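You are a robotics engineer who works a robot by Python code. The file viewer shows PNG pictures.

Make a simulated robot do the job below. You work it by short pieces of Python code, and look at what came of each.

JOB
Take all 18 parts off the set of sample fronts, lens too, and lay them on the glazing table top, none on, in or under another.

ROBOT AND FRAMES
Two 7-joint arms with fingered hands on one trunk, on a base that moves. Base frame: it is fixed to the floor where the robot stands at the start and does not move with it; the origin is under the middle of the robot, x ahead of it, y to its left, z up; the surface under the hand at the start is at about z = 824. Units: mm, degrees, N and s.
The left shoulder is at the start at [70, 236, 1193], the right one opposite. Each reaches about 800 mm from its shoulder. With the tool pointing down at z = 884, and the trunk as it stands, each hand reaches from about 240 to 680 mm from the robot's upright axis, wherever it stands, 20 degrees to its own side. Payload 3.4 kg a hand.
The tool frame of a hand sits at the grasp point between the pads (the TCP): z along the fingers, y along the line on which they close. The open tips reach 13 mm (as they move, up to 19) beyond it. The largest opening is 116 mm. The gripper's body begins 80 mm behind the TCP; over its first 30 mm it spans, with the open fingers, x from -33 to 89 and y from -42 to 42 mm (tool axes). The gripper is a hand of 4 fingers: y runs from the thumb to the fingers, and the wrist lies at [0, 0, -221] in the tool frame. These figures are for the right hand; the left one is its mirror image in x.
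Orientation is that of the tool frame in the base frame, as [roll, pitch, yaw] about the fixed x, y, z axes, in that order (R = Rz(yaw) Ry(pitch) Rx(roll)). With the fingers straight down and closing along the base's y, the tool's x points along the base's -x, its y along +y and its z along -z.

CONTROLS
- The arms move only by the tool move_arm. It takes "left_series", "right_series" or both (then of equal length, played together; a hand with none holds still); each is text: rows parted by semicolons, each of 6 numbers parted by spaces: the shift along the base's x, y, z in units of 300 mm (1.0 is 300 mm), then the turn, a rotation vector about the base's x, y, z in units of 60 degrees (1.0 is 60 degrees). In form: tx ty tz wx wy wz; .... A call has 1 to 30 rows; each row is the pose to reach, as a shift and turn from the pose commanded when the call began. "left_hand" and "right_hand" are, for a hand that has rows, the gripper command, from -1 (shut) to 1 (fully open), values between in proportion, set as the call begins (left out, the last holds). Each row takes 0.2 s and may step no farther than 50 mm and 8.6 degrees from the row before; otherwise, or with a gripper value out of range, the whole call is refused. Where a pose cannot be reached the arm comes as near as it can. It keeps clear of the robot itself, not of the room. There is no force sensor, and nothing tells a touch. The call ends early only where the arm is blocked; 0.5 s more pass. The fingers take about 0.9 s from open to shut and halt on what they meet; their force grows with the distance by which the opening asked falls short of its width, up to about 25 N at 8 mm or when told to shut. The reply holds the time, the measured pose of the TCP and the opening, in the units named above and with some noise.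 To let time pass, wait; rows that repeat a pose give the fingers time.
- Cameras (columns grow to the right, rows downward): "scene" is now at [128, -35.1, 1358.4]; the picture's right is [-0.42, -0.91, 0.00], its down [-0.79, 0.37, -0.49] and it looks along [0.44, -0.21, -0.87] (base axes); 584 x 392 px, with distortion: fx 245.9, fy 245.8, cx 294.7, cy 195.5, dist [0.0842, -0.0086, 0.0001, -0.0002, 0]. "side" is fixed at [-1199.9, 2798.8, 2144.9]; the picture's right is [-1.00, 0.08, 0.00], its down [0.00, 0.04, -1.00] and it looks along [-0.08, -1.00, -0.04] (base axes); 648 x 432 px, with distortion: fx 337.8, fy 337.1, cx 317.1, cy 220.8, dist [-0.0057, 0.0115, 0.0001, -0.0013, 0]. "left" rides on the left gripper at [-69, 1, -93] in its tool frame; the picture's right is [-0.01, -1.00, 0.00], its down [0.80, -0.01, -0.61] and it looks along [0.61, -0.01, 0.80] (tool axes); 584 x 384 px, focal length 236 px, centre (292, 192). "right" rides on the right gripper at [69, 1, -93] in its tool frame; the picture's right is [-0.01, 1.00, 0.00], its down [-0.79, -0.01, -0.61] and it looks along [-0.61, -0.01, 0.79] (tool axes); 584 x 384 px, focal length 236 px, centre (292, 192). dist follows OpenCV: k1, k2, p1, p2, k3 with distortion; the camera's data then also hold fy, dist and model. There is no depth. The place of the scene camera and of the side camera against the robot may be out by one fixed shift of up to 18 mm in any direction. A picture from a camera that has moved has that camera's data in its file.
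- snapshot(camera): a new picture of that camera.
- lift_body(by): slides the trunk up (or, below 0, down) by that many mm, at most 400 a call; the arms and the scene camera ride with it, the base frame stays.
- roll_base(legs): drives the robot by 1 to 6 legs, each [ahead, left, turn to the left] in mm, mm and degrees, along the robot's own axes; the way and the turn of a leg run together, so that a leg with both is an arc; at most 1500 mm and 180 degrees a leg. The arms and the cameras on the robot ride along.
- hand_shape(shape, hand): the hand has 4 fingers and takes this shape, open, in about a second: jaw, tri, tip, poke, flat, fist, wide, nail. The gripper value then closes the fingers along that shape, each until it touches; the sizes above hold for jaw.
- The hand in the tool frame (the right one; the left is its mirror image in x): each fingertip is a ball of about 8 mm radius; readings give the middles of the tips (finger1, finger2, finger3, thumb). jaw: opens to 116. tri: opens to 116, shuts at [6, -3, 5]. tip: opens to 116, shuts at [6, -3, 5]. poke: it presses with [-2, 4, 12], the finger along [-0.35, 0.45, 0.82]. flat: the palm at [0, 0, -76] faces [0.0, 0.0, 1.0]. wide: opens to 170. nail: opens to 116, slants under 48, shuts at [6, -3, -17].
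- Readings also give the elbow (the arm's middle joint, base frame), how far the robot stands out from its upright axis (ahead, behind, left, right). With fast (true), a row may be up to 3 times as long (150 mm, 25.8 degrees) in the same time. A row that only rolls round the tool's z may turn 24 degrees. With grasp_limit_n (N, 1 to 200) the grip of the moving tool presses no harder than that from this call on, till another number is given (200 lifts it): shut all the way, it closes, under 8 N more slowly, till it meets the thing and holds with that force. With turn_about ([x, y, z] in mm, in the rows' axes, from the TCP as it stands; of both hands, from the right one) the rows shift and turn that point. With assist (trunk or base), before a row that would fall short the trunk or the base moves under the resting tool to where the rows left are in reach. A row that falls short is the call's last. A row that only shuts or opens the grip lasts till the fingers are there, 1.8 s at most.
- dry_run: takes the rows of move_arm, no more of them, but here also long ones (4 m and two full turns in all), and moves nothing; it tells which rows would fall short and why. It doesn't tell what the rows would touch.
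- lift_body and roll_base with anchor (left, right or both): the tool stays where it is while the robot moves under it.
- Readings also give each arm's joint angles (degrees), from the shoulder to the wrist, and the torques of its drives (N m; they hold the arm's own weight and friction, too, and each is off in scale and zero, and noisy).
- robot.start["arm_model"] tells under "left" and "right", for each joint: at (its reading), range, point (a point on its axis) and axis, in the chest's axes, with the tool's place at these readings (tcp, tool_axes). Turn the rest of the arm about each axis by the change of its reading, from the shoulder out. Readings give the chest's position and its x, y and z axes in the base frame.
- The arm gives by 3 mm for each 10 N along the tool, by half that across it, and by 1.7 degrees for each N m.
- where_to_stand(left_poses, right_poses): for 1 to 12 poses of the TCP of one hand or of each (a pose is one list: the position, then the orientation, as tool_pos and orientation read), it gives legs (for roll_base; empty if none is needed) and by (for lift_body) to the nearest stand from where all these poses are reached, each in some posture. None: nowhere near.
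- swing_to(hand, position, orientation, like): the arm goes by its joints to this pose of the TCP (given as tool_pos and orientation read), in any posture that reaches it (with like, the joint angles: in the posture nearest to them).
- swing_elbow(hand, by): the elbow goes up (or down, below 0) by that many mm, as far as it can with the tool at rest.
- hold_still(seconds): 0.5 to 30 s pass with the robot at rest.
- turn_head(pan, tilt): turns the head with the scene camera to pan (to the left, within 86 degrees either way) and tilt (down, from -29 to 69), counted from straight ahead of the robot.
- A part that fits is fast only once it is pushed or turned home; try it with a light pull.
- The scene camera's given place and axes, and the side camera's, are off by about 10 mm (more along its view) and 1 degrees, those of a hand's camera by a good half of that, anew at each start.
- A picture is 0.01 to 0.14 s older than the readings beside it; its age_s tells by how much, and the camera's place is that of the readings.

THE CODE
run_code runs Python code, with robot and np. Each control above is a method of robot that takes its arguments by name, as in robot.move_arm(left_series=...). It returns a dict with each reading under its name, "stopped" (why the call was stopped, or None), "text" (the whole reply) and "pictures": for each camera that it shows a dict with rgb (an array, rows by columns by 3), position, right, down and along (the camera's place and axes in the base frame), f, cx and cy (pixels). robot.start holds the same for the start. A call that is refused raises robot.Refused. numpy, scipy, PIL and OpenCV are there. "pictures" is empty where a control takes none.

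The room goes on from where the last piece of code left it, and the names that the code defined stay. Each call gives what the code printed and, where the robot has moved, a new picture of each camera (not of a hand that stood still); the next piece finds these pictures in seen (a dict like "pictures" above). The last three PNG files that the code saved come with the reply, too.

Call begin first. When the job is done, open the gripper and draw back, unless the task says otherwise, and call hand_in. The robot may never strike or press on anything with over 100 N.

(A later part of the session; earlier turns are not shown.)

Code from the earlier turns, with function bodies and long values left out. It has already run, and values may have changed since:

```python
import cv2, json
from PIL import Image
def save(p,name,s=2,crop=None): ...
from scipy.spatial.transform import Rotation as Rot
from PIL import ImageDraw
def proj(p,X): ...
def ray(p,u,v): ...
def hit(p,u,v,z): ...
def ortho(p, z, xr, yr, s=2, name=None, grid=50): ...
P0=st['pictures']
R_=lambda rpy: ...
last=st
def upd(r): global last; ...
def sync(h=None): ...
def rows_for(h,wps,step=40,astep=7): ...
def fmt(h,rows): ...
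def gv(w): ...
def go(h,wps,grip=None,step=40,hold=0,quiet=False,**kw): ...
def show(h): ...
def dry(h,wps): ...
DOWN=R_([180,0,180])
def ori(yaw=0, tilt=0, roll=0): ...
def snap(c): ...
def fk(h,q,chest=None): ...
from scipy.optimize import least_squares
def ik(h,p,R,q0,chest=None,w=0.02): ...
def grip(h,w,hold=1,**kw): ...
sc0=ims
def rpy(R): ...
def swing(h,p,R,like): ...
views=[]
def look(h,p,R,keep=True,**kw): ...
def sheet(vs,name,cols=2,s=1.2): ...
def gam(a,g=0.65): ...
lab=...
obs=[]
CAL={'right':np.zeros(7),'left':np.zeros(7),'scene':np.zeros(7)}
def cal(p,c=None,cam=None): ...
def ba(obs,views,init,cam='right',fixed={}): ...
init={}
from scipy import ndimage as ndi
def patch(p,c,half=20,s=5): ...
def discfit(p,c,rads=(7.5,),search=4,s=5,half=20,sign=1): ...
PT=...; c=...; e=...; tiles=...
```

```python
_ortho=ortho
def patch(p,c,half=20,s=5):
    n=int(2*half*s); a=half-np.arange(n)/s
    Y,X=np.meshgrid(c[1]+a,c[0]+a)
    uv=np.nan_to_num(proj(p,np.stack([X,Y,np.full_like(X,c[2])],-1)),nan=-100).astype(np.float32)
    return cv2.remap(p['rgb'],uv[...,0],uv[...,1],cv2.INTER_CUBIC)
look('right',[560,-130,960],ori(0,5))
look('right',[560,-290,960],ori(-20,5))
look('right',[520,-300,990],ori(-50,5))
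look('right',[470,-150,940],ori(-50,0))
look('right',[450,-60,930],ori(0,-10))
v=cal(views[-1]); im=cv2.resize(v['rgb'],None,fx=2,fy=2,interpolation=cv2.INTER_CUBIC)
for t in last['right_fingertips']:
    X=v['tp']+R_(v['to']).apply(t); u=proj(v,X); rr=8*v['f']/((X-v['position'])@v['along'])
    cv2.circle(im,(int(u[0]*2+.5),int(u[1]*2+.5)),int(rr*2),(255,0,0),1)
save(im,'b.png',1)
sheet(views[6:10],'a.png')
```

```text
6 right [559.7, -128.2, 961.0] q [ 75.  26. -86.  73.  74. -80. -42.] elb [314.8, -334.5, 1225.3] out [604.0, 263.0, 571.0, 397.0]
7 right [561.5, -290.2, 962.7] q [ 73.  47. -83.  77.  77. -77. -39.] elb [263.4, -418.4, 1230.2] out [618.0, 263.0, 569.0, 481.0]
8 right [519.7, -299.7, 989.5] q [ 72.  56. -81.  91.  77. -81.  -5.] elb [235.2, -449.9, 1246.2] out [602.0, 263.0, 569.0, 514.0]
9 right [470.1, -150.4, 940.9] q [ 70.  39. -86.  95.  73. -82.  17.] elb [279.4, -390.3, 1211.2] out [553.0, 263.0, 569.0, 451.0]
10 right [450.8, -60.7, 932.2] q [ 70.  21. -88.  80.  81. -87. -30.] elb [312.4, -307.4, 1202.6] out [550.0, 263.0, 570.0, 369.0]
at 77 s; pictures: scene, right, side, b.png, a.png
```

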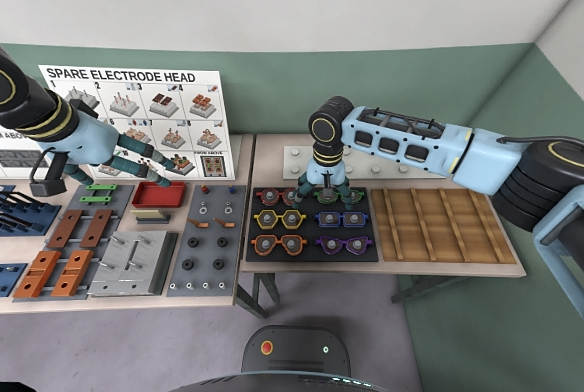

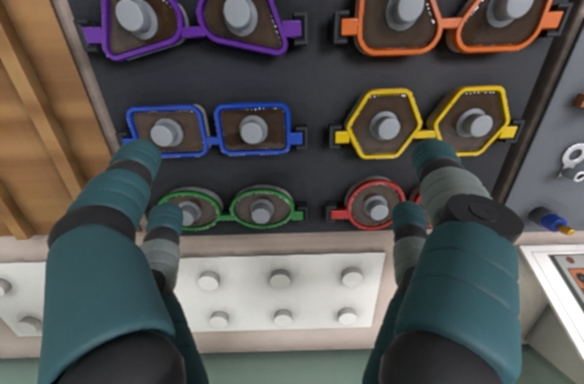

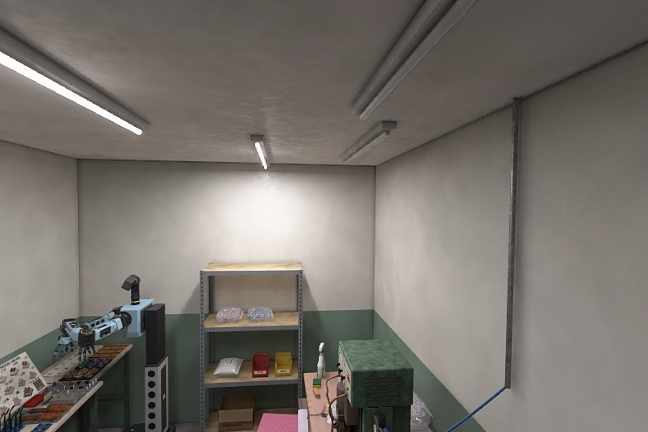

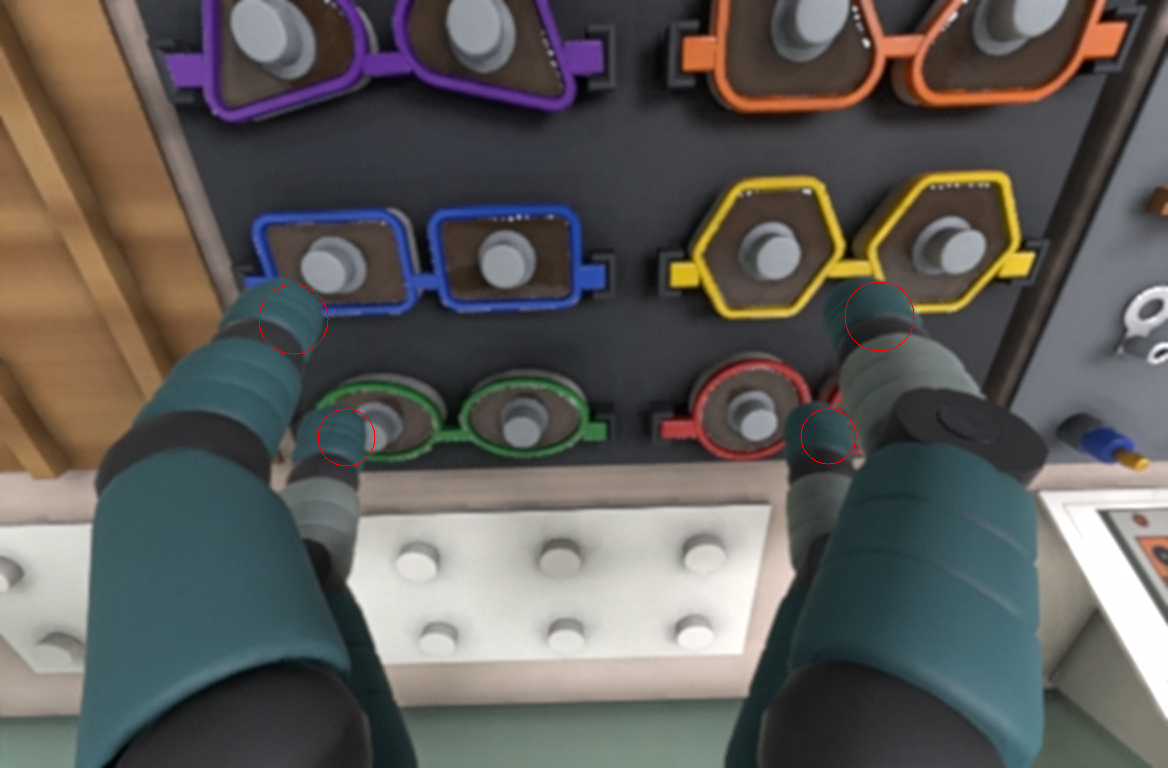

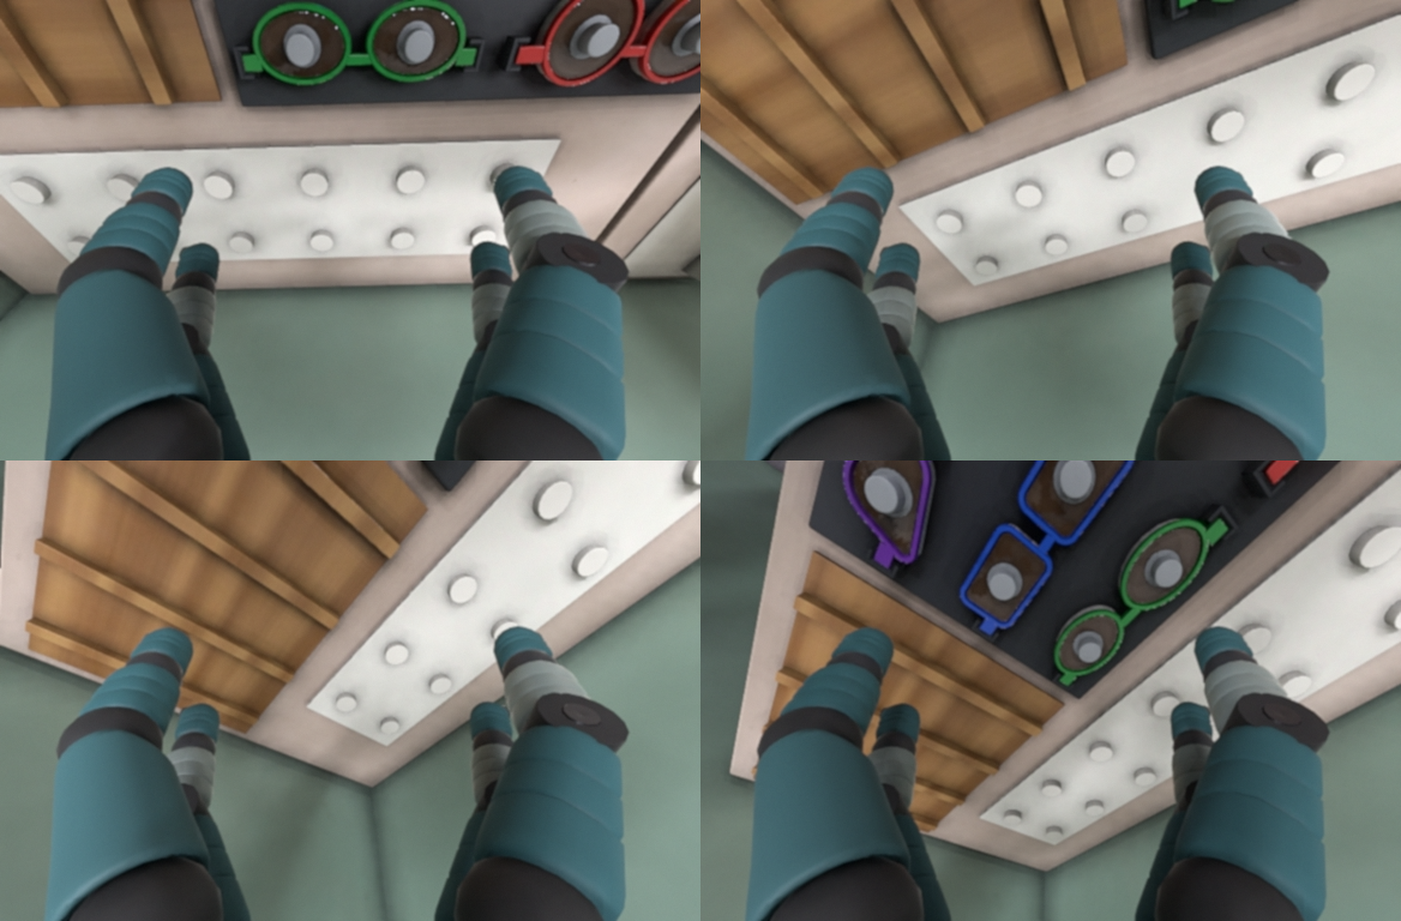

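```python
def camR(p):
    A=np.array([p['right'],p['down'],p['along']]).T; U,_,Vt=np.linalg.svd(A); return Rot.from_matrix(U@Vt)
MOUNT={}
def getmount(h,vs):
    t=np.array([R_(v['to']).inv().apply(v['position']-v['tp']) for v in vs]); Rm=Rot.concatenate([R_(v['to']).inv()*camR(v) for v in vs])
    print(np.median(t,0).round(2),t.std(0).round(2)); MOUNT[h]=(np.median(t,0),Rm.mean()); print(Rm.mean().as_matrix().round(4))
getmount('right',views)
def toolpose(v):
    t,Rm=MOUNT[v['cam']]; R=camR(v)*Rm.inv(); return v['position']-R.apply(t),R
# peg grid guess
g=np.array([0.024,-1.0]); n=np.array([1.0,0.024])
for j in range(6):
    for nm,dx in (('f',0),('k',71.5)):
        init[nm+str(j)]=np.r_[np.array([614.3,11.5])+g*84.6*j+n*dx,832.8]
for k in PT:
    if k[1] in 'LR': init[k]=np.r_[PT[k][:2],854.3]
def fingermask(v):
    a=v['rgb'].astype(int); m=np.zeros(a.shape[:2],np.uint8)
    L=[(105,135),(165,135),(165,200),(187,200),(187,290),(215,384),(35,384),(45,230)]
    Rr=[(408,135),(465,135),(530,225),(530,384),(360,384),(388,290),(388,200),(408,200)]
    if v['cam']=='left':
        L=[(120,118),(178,118),(178,185),(198,185),(198,290),(225,384),(60,384),(60,190)]
        Rr=[(425,118),(485,118),(550,210),(555,384),(385,384),(402,280),(402,185),(425,185)]
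    cv2.fillPoly(m,[np.array(L),np.array(Rr)],1); return cv2.dilate(m,np.ones((21,21)))
def autoobs(views,pts,search=4):
    o=[]
    for i,v0 in enumerate(views):
        v=cal(v0); fm=fingermask(v0)
        for k,c0 in pts.items():
            u=proj(v,c0)
            if not(np.isfinite(u).all() and 15<u[0]<569 and 15<u[1]<369) or fm[int(u[1]),int(u[0])]: continue
            kn=k[1] in 'LR'
            sc,cc,rr=discfit(v,c0,(7.5,8) if kn else (10.5,11.5),search)
            if sc>0.45 and np.abs(cc-c0).max()<search-.1: o.append((i,k,proj(v,cc),sc,rr))
    cnt={}
    for a in o: cnt[a[1]]=cnt.get(a[1],0)+1
    return [a for a in o if cnt[a[1]]>2]
pts=dict(init)
for it in range(2):
    o=autoobs(views,pts); obsR=[a[:3] for a in o]
    c,PT,e=ba(obsR,views,init); CAL['right']=c; print(len(o),c.round(2),np.sqrt((e**2).mean())); pts.update(PT)
for k,v in PT.items(): print(k,v.round(1),sum(a[1]==k for a in o),np.mean([a[4] for a in o if a[1]==k]).round(1))
v=cal(views[-1]); tp,tR=toolpose(views[-1])
for t in ([19,58,5],[19,-58,5],[19,0,5],[-19,0,5]): print(t,proj(v,tp+tR.apply(t)).round(1))
```

```text
[ 69.26   0.67 -92.8 ] [1.22 1.22 0.59]
[[-0.0087 -0.7946 -0.607 ]
 [ 1.     -0.0058 -0.0067]
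 [ 0.0017 -0.6071  0.7947]]
110 [-0.61 -2.87  1.15  0.03  0.98 -0.1   0.  ] 0.13473672653484245
112 [-0.66 -3.07  1.58  0.06  0.98 -0.1   0.  ] 0.14229650033406316
bL [437.9 -89.5 854.3] 4 8.0
bR [ 439.8 -157.2  853.6] 3 8.0
f0 [614.   11.2 832.7] 6 11.3
f1 [615.4 -73.3 833.2] 8 11.4
f2 [ 618.1 -157.9  832.7] 8 11.4
f3 [ 620.9 -243.   831.7] 5 11.5
f4 [ 623.2 -328.5  831.6] 4 11.5
f5 [ 627.2 -415.8  828.7] 5 11.3
gL [512.  -87.  853.4] 7 8.0
gR [ 513.8 -155.8  853.3] 6 8.0
k0 [683.1  12.9 834.7] 4 11.5
k1 [686.9 -71.4 833.4] 8 11.5
k2 [ 689.2 -155.9  833.1] 6 11.3
k3 [ 692.6 -241.2  831.8] 4 11.5
k4 [ 695.1 -326.5  831.7] 3 11.5
oL [359.7  79.5 854.1] 3 8.0
oR [361.5  13.3 854. ] 4 7.8
pL [364.3 -92.1 853.9] 3 8.0
pR [ 366.1 -158.2  853.5] 5 8.0
rL [507.6  81.4 853.5] 3 8.0
rR [508.9  18.5 853.8] 6 7.9
yL [433.5  82.7 854.1] 3 8.0
yR [435.5  13.8 854. ] 4 8.0
[19, 58, 5] [416.8 155.8]
[19, -58, 5] [160.4 156.4]
[19, 0, 5] [289.3 156.1]
[-19, 0, 5] [289.6 217.4]
at 77 s; pictures: none, as the robot has not moved
```

```python
def mosaic(vs,z,xr,yr,s=2,name=None,grid=50,marks=None,g=None):
    xs=np.arange(xr[1],xr[0],-1/s); ys=np.arange(yr[1],yr[0],-1/s); Y,X=np.meshgrid(ys,xs); Pw=np.stack([X,Y,np.full_like(X,z)],-1)
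    best=np.zeros(X.shape); out=np.zeros(X.shape+(3,),np.uint8)
    for v0 in vs:
        v=cal(v0); uv=np.nan_to_num(proj(v,Pw),nan=-100).astype(np.float32)
        im=cv2.remap(v['rgb'],uv[...,0],uv[...,1],cv2.INTER_CUBIC)
        m=1-fingermask(v0) if v0['cam'] in('left','right') and not v0.get('nomask') else np.ones(v['rgb'].shape[:2],np.uint8)
        ok=cv2.remap(m,uv[...,0],uv[...,1],cv2.INTER_NEAREST)
        d=Pw-v['position']; L=np.linalg.norm(d,axis=-1); w=ok*(-d[...,2]/L)**2/L
        k=w>best; out[k]=im[k]; best[k]=w[k]
    if g: out=gam(out,g)
    if name:
        I=Image.fromarray(out); D=ImageDraw.Draw(I,'RGBA')
        if grid:
            for x in np.arange(np.ceil(xr[0]/grid)*grid,xr[1],grid):
                D.line([(0,(xr[1]-x)*s),(I.width,(xr[1]-x)*s)],fill=(0,255,255,70)); D.text((2,(xr[1]-x)*s),str(int(x)),fill=(255,255,0))
            for y in np.arange(np.ceil(yr[0]/grid)*grid,yr[1],grid):
                D.line([((yr[1]-y)*s,0),((yr[1]-y)*s,I.height)],fill=(0,255,255,70)); D.text(((yr[1]-y)*s+2,2),str(int(y)),fill=(255,255,0))
        for poly in marks or []:
            q=[((yr[1]-b)*s,(xr[1]-a)*s) for a,b in np.array(poly)[:,:2]]; D.line(q+q[:1],fill=(255,0,255,255))
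        I.save(name)
    return out
mosaic(views,824,(280,820),(-600,200),2,'a.png')
mosaic(views,841,(315,565),(-220,140),4,'b.png',grid=20,g=0.7)
```

```text
at 77 s; pictures: a.png, b.png
```

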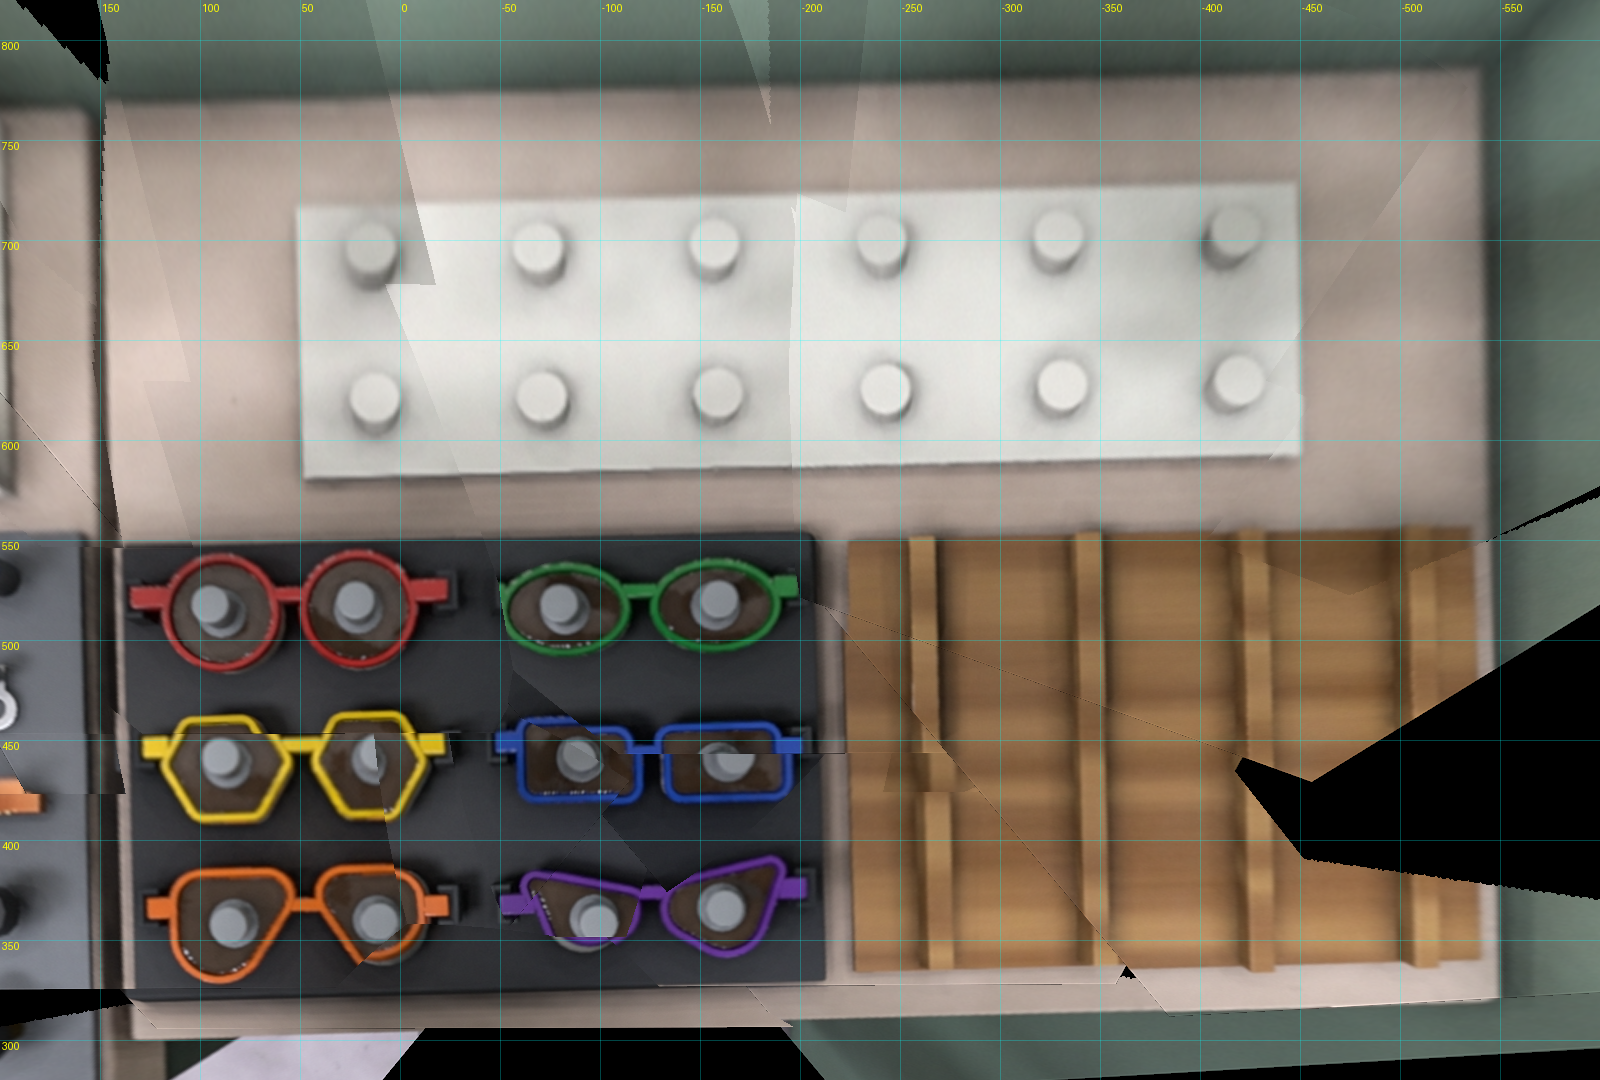

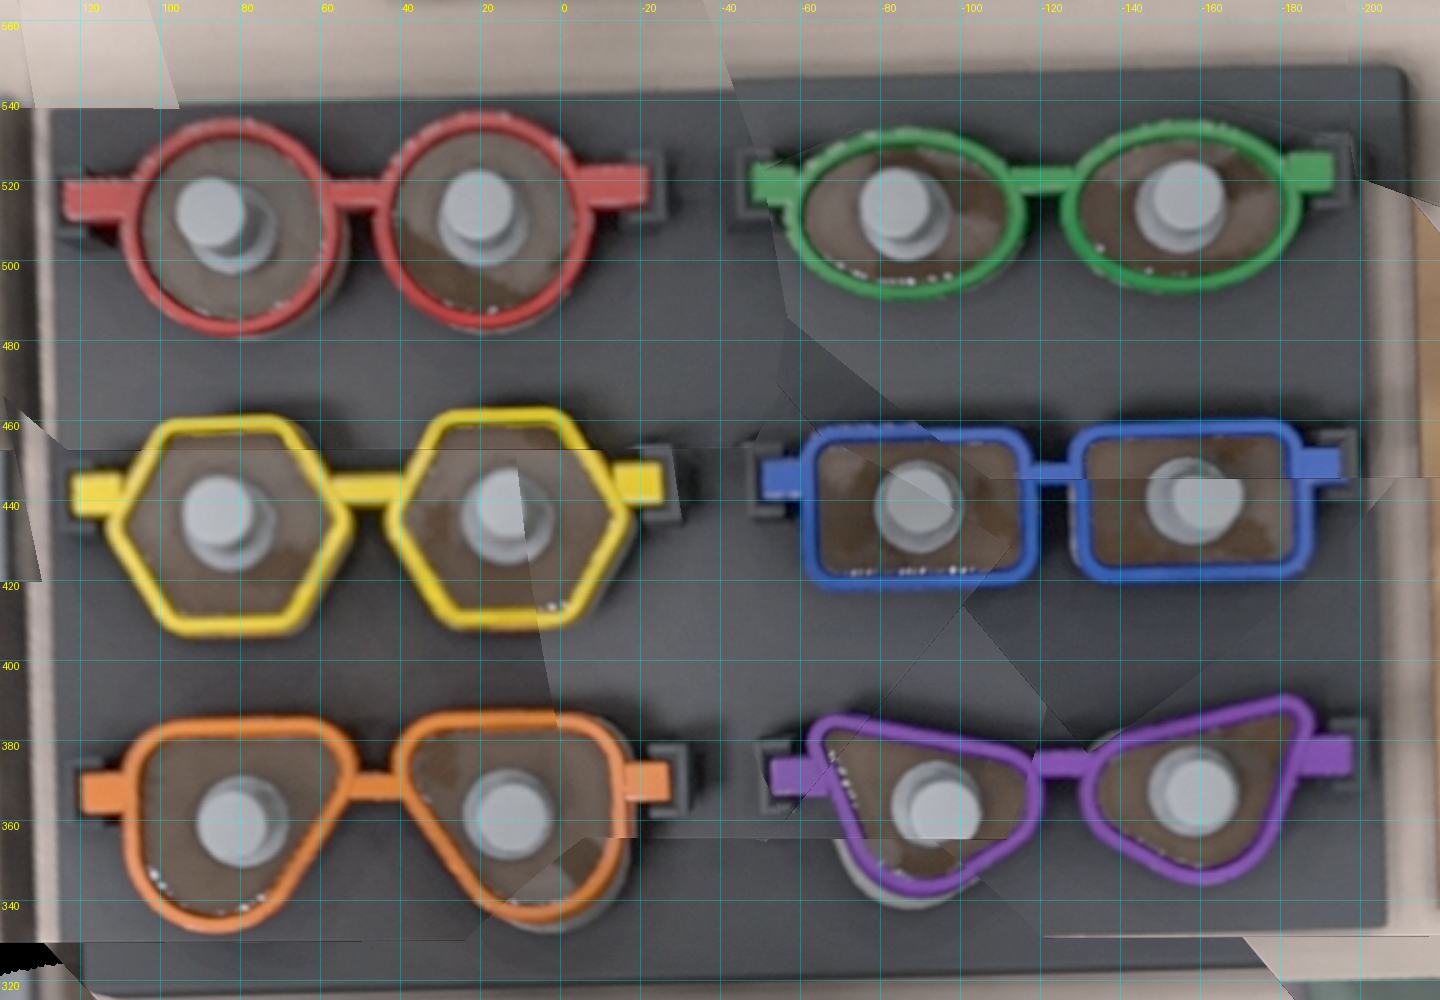

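```python
PT0={k:v.copy() for k,v in PT.items()}
S=[dict(P0['scene'],cam='scene'),sc0[0],sc0[3]]
o=[]
for i,v in enumerate(S):
    for k,c0 in PT0.items():
        if k in('f5','k0'): continue
        kn=k[1] in 'LR'
        g0=c0+np.array([-20-(c0[0]-350)*0.045,-1 ,0])
        sc,cc,rr=discfit(v,g0,(8,) if kn else (11.5,),9,s=3,half=25)
        if sc>0.35: o.append((i,k,proj(v,cc),sc,(cc-c0).round(1)))
print(len(o)); print([ (a[0],a[1],tuple(a[4][:2])) for a in o][:0])
def fitcam(o,S):
    def f(c): return np.r_[np.concatenate([proj(cal(S[i],np.r_[c,0]),PT0[k])-uv for i,k,uv,*_ in o])/0.5,c[:3]/15,c[3:]/1.5]
    s=least_squares(f,np.zeros(6),loss='cauchy'); e=s.fun[:-6].reshape(-1,2)*.5
    return np.r_[s.x,0],e
c,e=fitcam(o,S); print(c.round(2),np.median(np.abs(e)),(np.linalg.norm(e,axis=1)<1).mean()); CAL['scene']=c
r=upd(robot.turn_head(pan=0,tilt=62)); s1=snap('scene')
a=ortho(cal(S[2]),0,(50,650),(-700,400),1,'a.png',50)
a=ortho(cal(s1),0,(50,650),(-700,400),1,'b.png',50)
ortho(cal(S[0]),824,(280,820),(-600,200),1.4,'c.png',50);
```

```text
59
[]
[ 11.27 -20.84  -7.05   0.08  -1.64  -0.83   0.  ] 0.23986647043983567 0.7288135593220338
at 78 s; pictures: scene, side, a.png, b.png, c.png
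```

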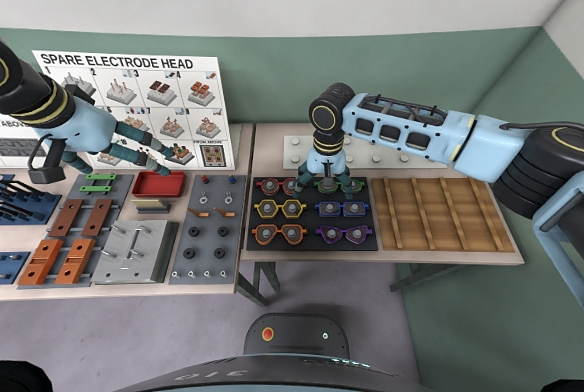

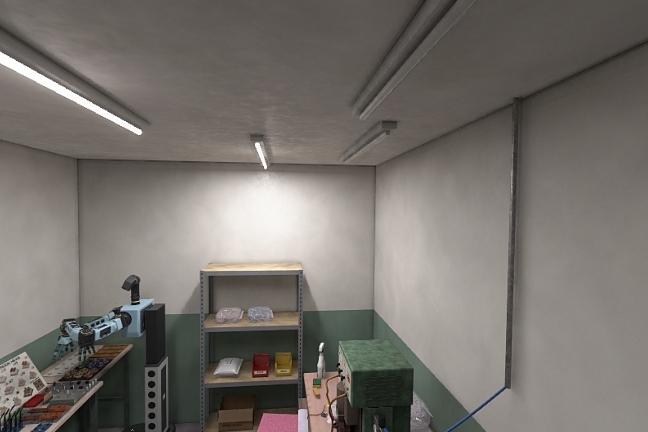

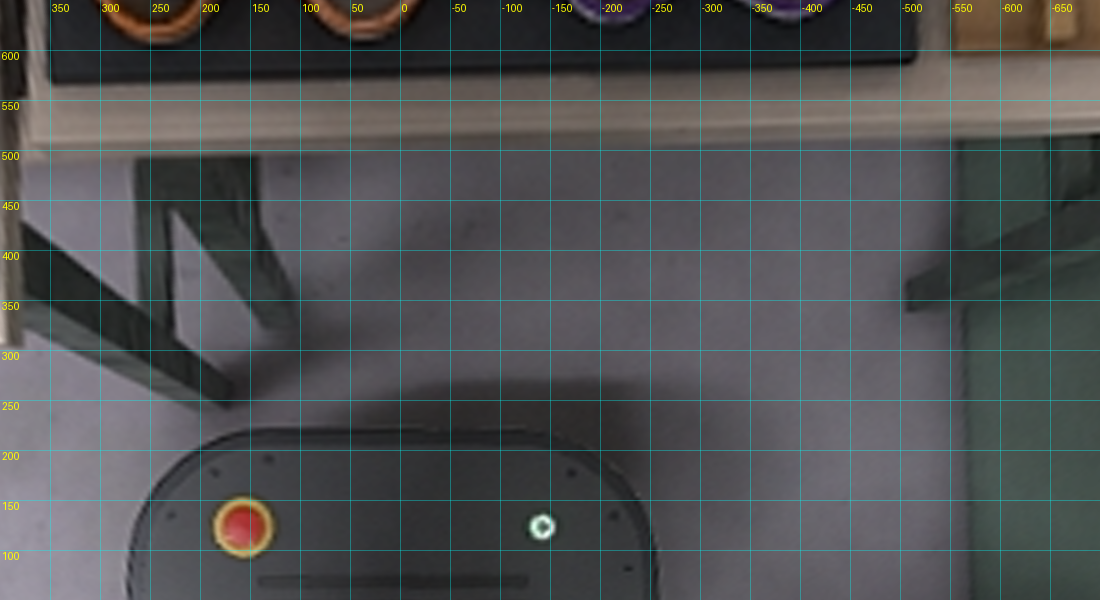

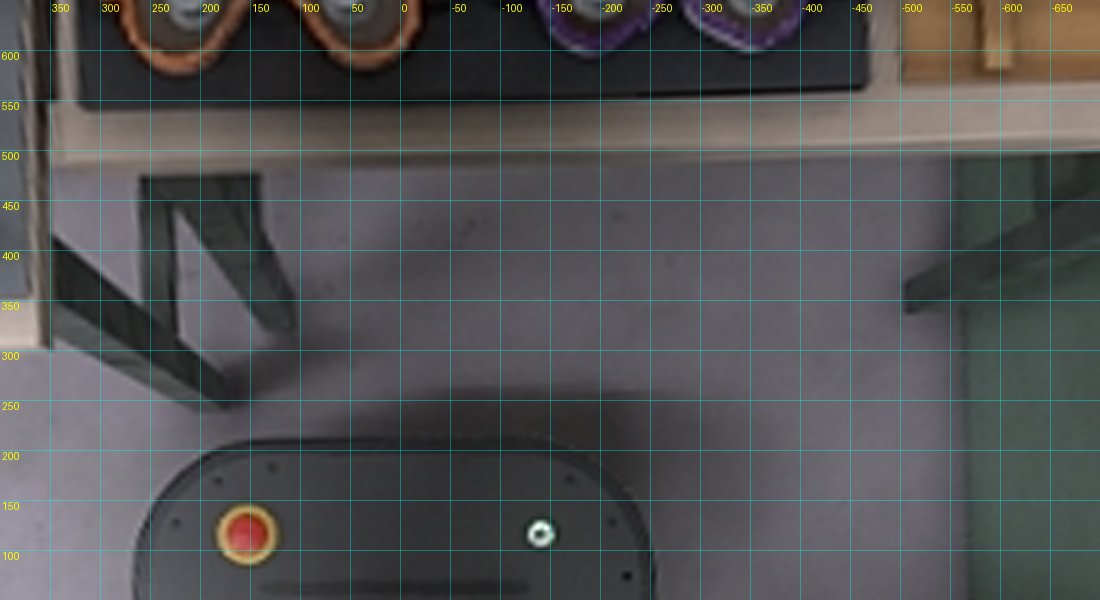

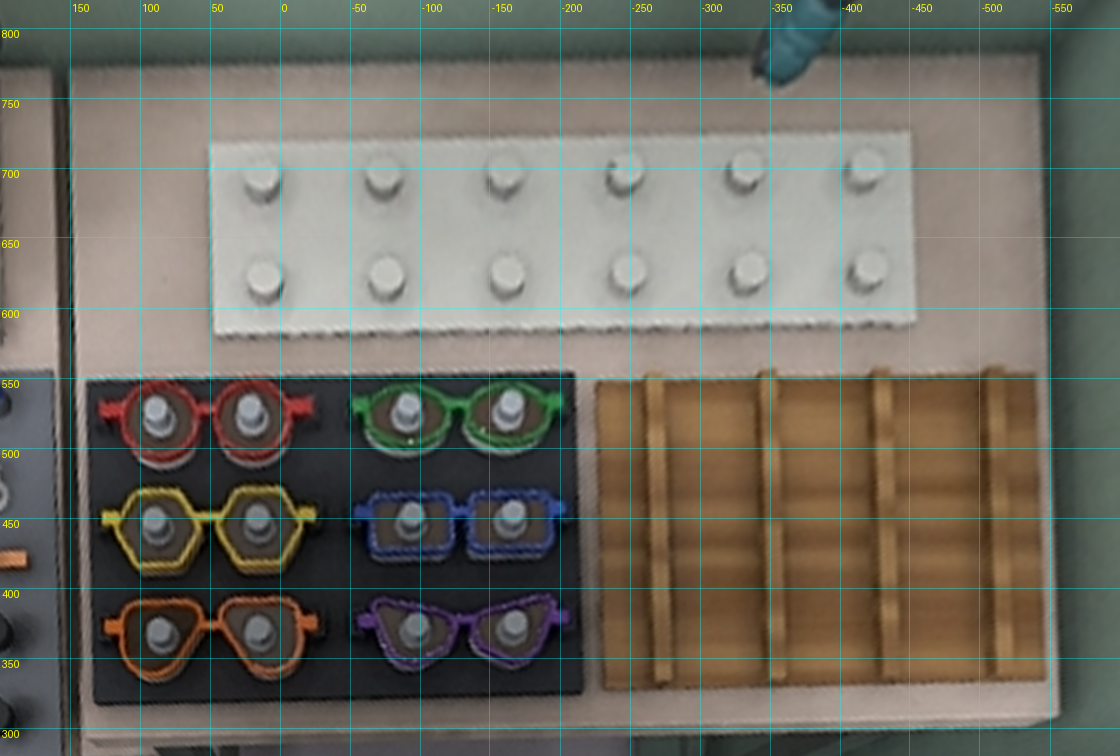

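```python
def sweep(c,half,zs,vs=None,s=3,feat=None):
    out=[]
    vs=vs or views; use=[]
    for v0 in vs:
        v=cal(v0); cs=np.array([[c[0]+i*half,c[1]+j*half,zs[len(zs)//2]] for i in(-1,0,1) for j in(-1,0,1)]); u=proj(v,cs)
        if not np.isfinite(u).all() or (u<3).any() or (u[:,0]>580).any() or (u[:,1]>380).any(): continue
        if fingermask(v0)[u[:,1].astype(int),u[:,0].astype(int)].any(): continue
        use.append(v)
    if len(use)<2: return None
    for z in zs:
        A=[]
        for v in use:
            a=patch(v,[c[0],c[1],z],half,s).astype(np.float32)
            a=feat(a) if feat else a.mean(2)
            a=a-a.mean(); A.append(a.ravel()/np.linalg.norm(a))
        A=np.array(A); C=A@A.T; out.append((C.sum()-len(A))/(len(A)*(len(A)-1)))
    return len(use),zs[int(np.argmax(out))],round(float(max(out)),3)
sat=lambda a:(a.max(2)-a.min(2))/(a.max(2)+20)
zs=np.arange(815,860,.5)
for k in PT0:
    if k[1] in 'LR': print(k,sweep(PT0[k],30,zs,feat=sat))
for nm,c in dict(wNL=(581,49),wFL=(716,52),wNR=(592,-450),wFR=(728,-449),dFR=(550,-207),rFL=(550,-224),tFR=(785,-541),dNR=(330,-212),railA=(550,-262),railB=(552,-343),tFL=(769,146)).items(): print(nm,sweep(c,10,zs))
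save(gam(views[6]['rgb']),'a.png',4,(130,20,500,170))
save(gam(views[9]['rgb']),'b.png',4,(60,0,420,260))
```

```text
bL (3, np.float64(842.0), 0.76)
bR (2, np.float64(845.0), 0.95)
gL (5, np.float64(841.5), 0.769)
gR (3, np.float64(845.5), 0.893)
oL None
oR (3, np.float64(842.0), 0.875)
pL (3, np.float64(841.0), 0.887)
pR None
rL (3, np.float64(841.5), 0.907)
rR (3, np.float64(841.0), 0.901)
yL None
yR (2, np.float64(842.0), 0.941)
wNL (4, np.float64(824.5), 0.916)
wFL (3, np.float64(826.5), 0.955)
wNR (2, np.float64(826.0), 0.929)
wFR (3, np.float64(854.5), 0.955)
dFR (7, np.float64(823.5), 0.942)
rFL (6, np.float64(819.0), 0.929)
tFR (2, np.float64(833.5), 0.969)
dNR None
railA (4, np.float64(832.0), 0.864)
railB (5, np.float64(834.0), 0.876)
tFL None
at 78 s; pictures: a.png, b.png
```

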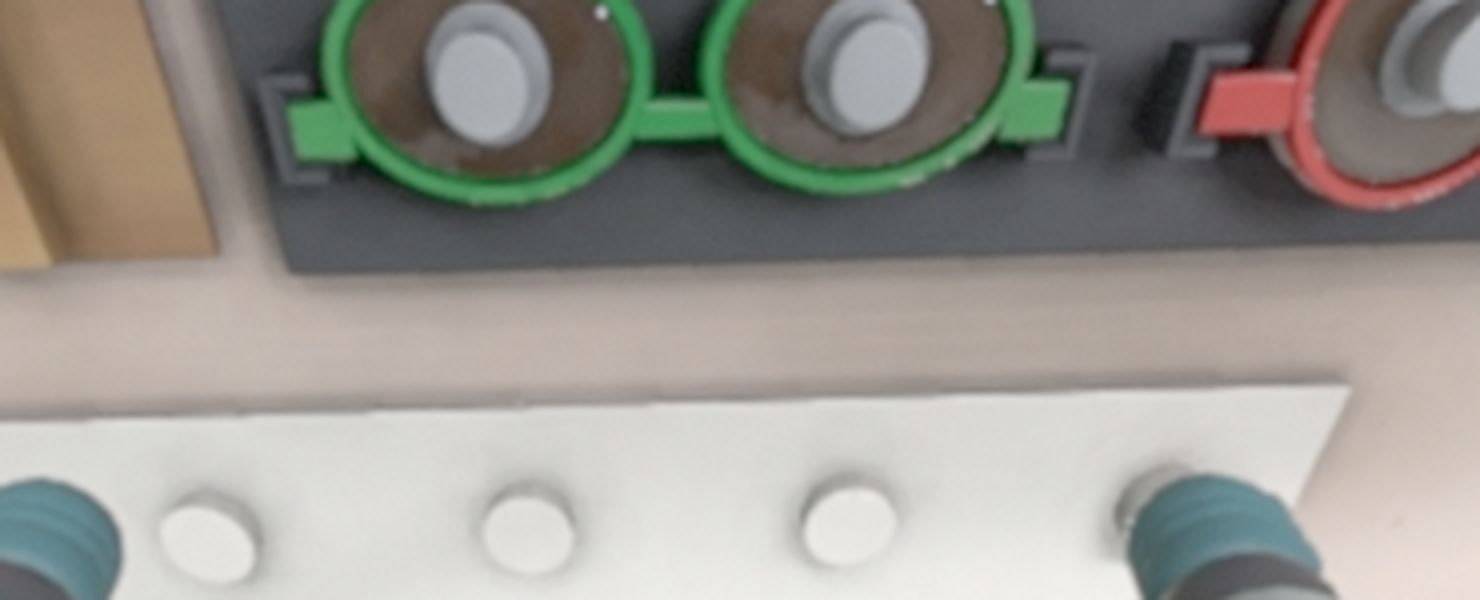

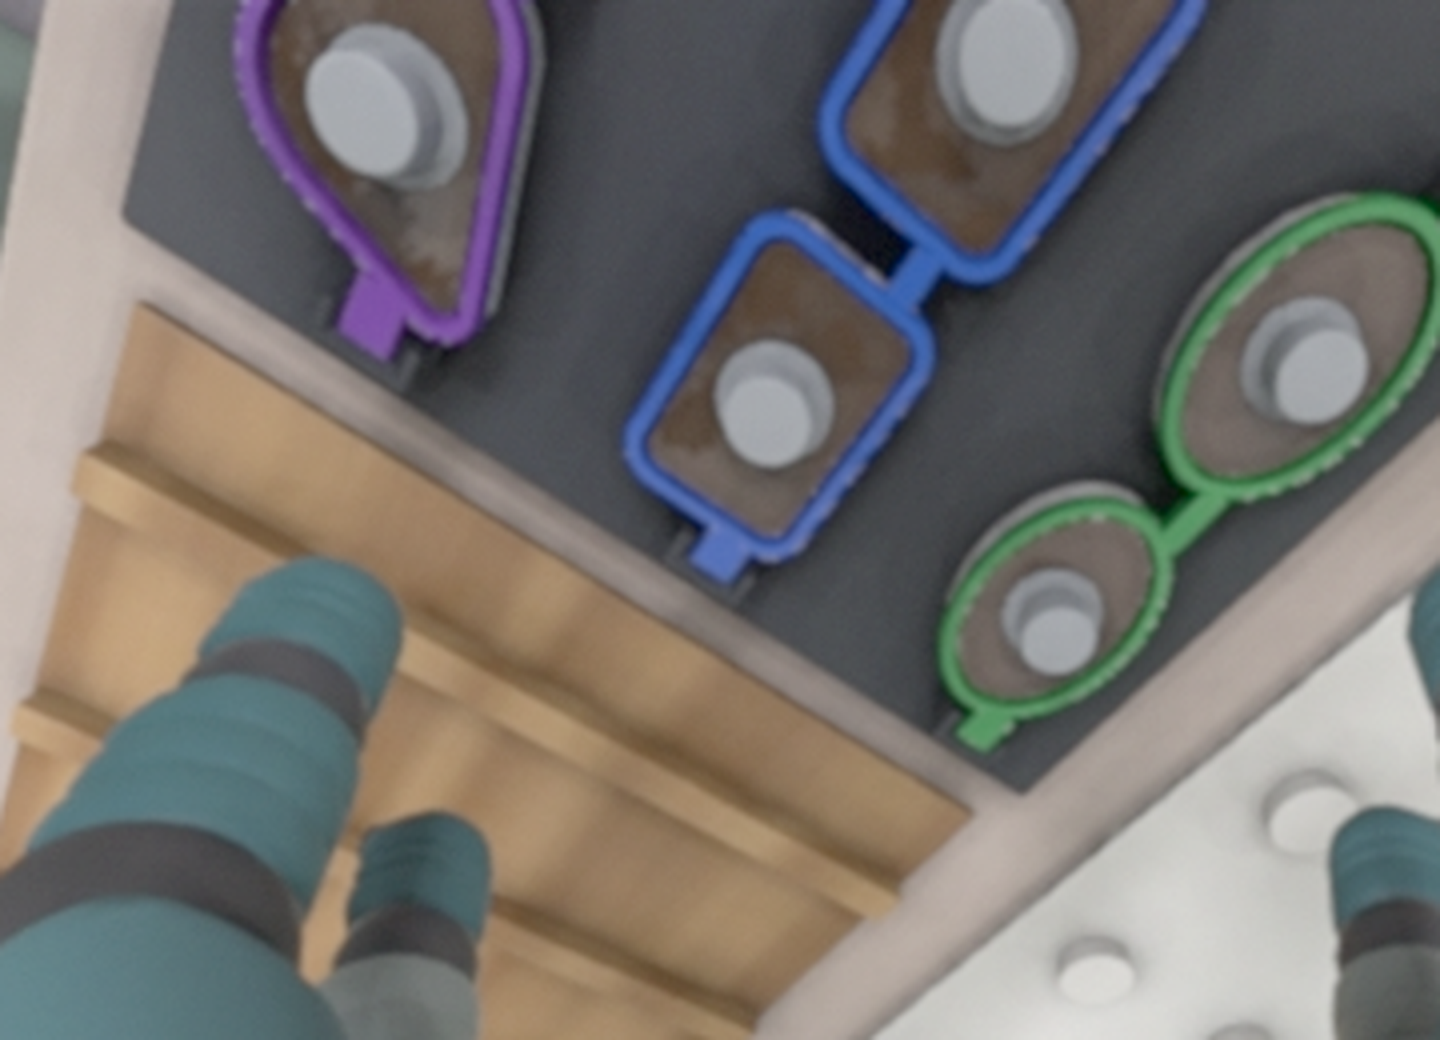

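```python
TH=np.radians(1.4)
def T2W(a,b,z=0): return np.array([a*np.cos(TH)-b*np.sin(TH),a*np.sin(TH)+b*np.cos(TH),z])
def W2T(p): return np.array([p[0]*np.cos(TH)+p[1]*np.sin(TH),-p[0]*np.sin(TH)+p[1]*np.cos(TH)])
def O(yaw=0,tilt=0,h='right'):
    return Rot.from_euler('z',yaw,degrees=True)*Rot.from_euler('y',-tilt,degrees=True)*(DOWN if h=='right' else Rot.from_euler('z',180,degrees=True)*DOWN)
PIN={'right':np.array([19.,0,5]),'left':np.array([-19.,0,5])}
def tcp_for(pt,R,h='right'): return np.asarray(pt,float)-R.apply(PIN[h])
def pin_now(h='right'): return np.array(last[h+'_tool_pos'])+R_(last[h+'_orientation']).apply(PIN[h])
def settle(t=0.5): return upd(robot.hold_still(seconds=t))
def gop(pt,R,h='right',**kw): return go(h,[(tcp_for(pt,R,h),R)],**kw)
def info(h='right'):
    r=last; print('pin',pin_now(h).round(1),'w',r[h+'_grip_width'],'tips',r[h+'_fingertips'],'q',np.round(r[h+'_joint angles']).tolist(),'elb',r[h+'_elbow'],'out',r['stands out'])
def overlay(v0,pts=(),circ=(),crop=(192,70,392,240),s=4,g=0.8):
    v=cal(v0); im=cv2.resize(gam(v['rgb'],g),None,fx=s,fy=s,interpolation=cv2.INTER_CUBIC)
    for c,r in circ:
        t=np.linspace(0,6.283,40); u=proj(v,np.array(c)+np.c_[r*np.cos(t),r*np.sin(t),0*t]); cv2.polylines(im,[((u+.5)*s).astype(np.int32)],True,(255,0,0),1)
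    for c in pts:
        u=(proj(v,c)+.5)*s; cv2.drawMarker(im,(int(u[0]),int(u[1])),(255,255,0),0,12,1)
    return im[crop[1]*s:crop[3]*s,crop[0]*s:crop[2]*s]
K=PT0['pR'].copy(); R=O(1.4,20)
gop([K[0]+20,K[1],910],R,grip=gv(26),quiet=True); 
gop([K[0],K[1],872],R,step=15,hold=2); settle(); info()
v=snap('right'); sc,cc,rr=discfit(cal(v),K,(8,),5); print(sc,cc-K)
tp,tR=toolpose(v); print('pin by cam',(tp+tR.apply(PIN['right'])).round(1))
save(overlay(v,[tp+tR.apply(PIN['right']),tp+tR.apply([-19,0,5])],[(K,8)]),'a.png',1)
```

```text
right pos [382.4, -158.5, 882.0] err [ 0.2 -0.7 -1.2] ori [-179.9, 20.0, -178.7] w 24.8 t 81.1
pin [ 366.  -158.8  870.8] w 24.8 tips [[19.5, 21.0, 5.0], [-18.7, 22.0, 4.7], [-18.5, -21.4, 5.4], [19.2, -20.6, 4.9]] q [62.0, 52.0, -102.0, 124.0, 34.0, -70.0, -5.0] elb [228.2, -435.7, 1195.2] out [439.0, 263.0, 570.0, 500.0]
0.9588396 [ 1.2 -0.2  0. ]
pin by cam [ 367.1 -158.7  872.1]
at 82 s; pictures: scene, right, side, a.png
```

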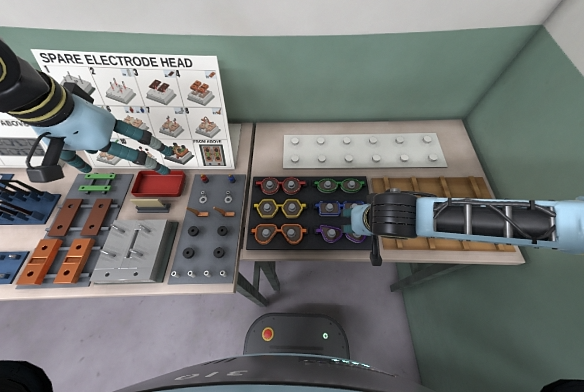

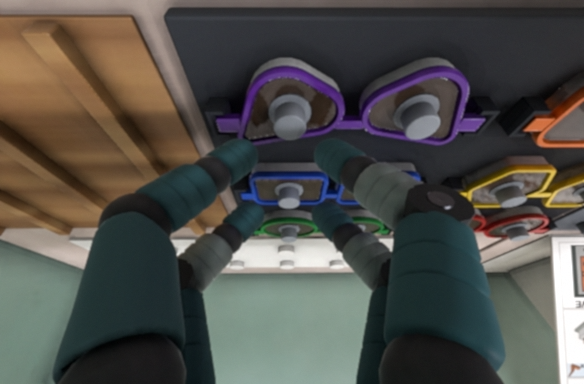

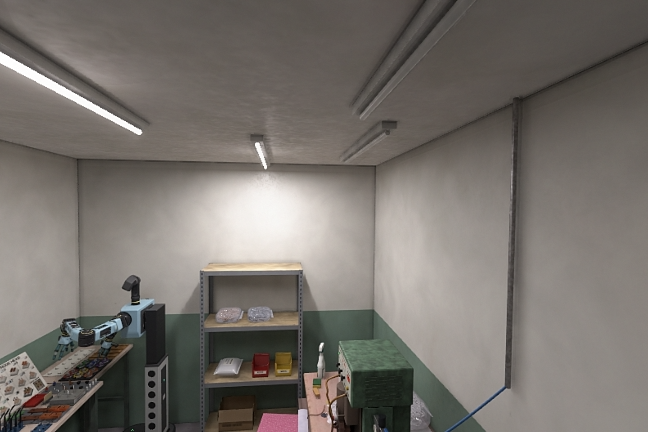

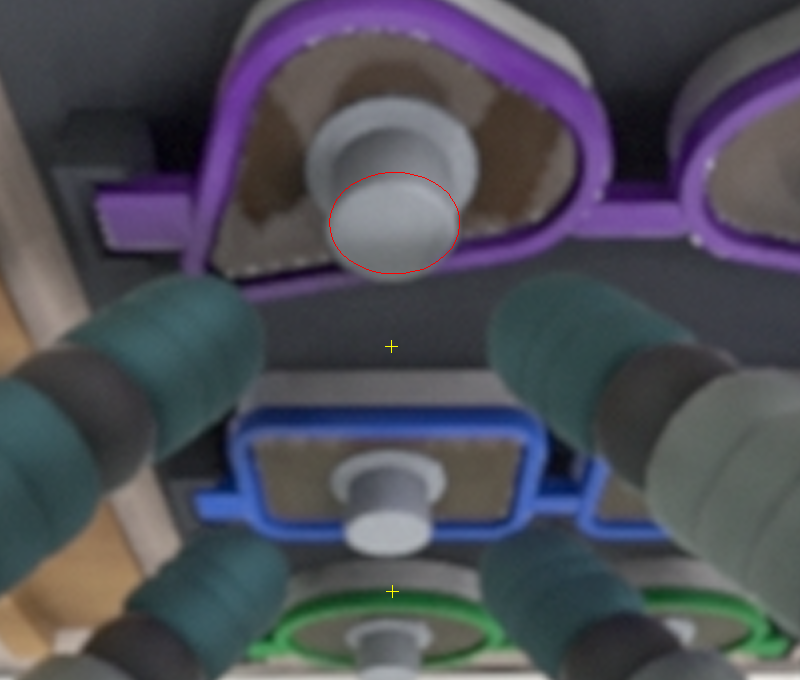

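```python
PIN['right']=np.array([19.,-1.3,5])
ims=[]
gop([K[0]+0.5,K[1],851.5],R,step=6,hold=1,quiet=True); settle(); info(); ims.append(overlay(snap('right'),s=3,crop=(170,70,420,230)))
grip('right',0,hold=3,grasp_limit_n=15); settle(); info(); ims.append(overlay(snap('right'),s=3,crop=(170,70,420,230)))
gop([K[0]+0.5,K[1],855.5],R,step=1.5,hold=1,quiet=True); settle(); info(); ims.append(overlay(snap('right'),s=3,crop=(170,70,420,230)))
print(last['right_joint torques'])
gop([K[0]+0.5,K[1],860.5],R,step=1.5,hold=1,quiet=True); settle(); info(); ims.append(overlay(snap('right'),s=3,crop=(170,70,420,230)))
print(last['right_joint torques'])
sheet(ims,'a.png',2,1)
```

```text
pin [ 366.3 -158.   853. ] w 25.3 tips [[19.5, 21.0, 5.0], [-18.7, 22.0, 4.7], [-18.5, -21.4, 5.4], [18.3, -20.4, 5.1]] q [60.0, 50.0, -103.0, 121.0, 32.0, -68.0, -5.0] elb [231.6, -430.7, 1189.8] out [439.0, 263.0, 570.0, 495.0]
pin [ 367.5 -158.3  851.8] w 7.3 tips [[19.2, 11.2, 5.1], [-19.5, 6.0, 3.8], [-19.2, -4.3, 3.8], [18.4, -14.6, 3.4]] q [60.0, 50.0, -103.0, 121.0, 32.0, -68.0, -4.0] elb [231.6, -430.7, 1189.8] out [439.0, 263.0, 570.0, 495.0]
pin [ 366.8 -158.5  854. ] w 7.3 tips [[19.2, 11.2, 5.1], [-19.5, 6.0, 3.8], [-19.2, -4.3, 3.8], [18.4, -14.6, 3.4]] q [60.0, 51.0, -103.0, 122.0, 32.0, -68.0, -5.0] elb [231.0, -431.2, 1186.6] out [439.0, 263.0, 570.0, 496.0]
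[7.5, 0.45, 4.14, 2.82, -0.22, 0.1, 0.15]
pin [ 366.6 -158.1  861.2] w 7.3 tips [[19.2, 11.2, 5.1], [-19.5, 6.0, 3.8], [-19.2, -4.3, 3.8], [18.4, -14.6, 3.4]] q [61.0, 51.0, -103.0, 122.0, 33.0, -69.0, -5.0] elb [228.7, -432.8, 1191.0] out [439.0, 263.0, 570.0, 497.0]
[7.95, 1.21, 4.21, 3.04, -0.18, 0.03, 0.13]
at 88 s; pictures: scene, right, side, a.png
```

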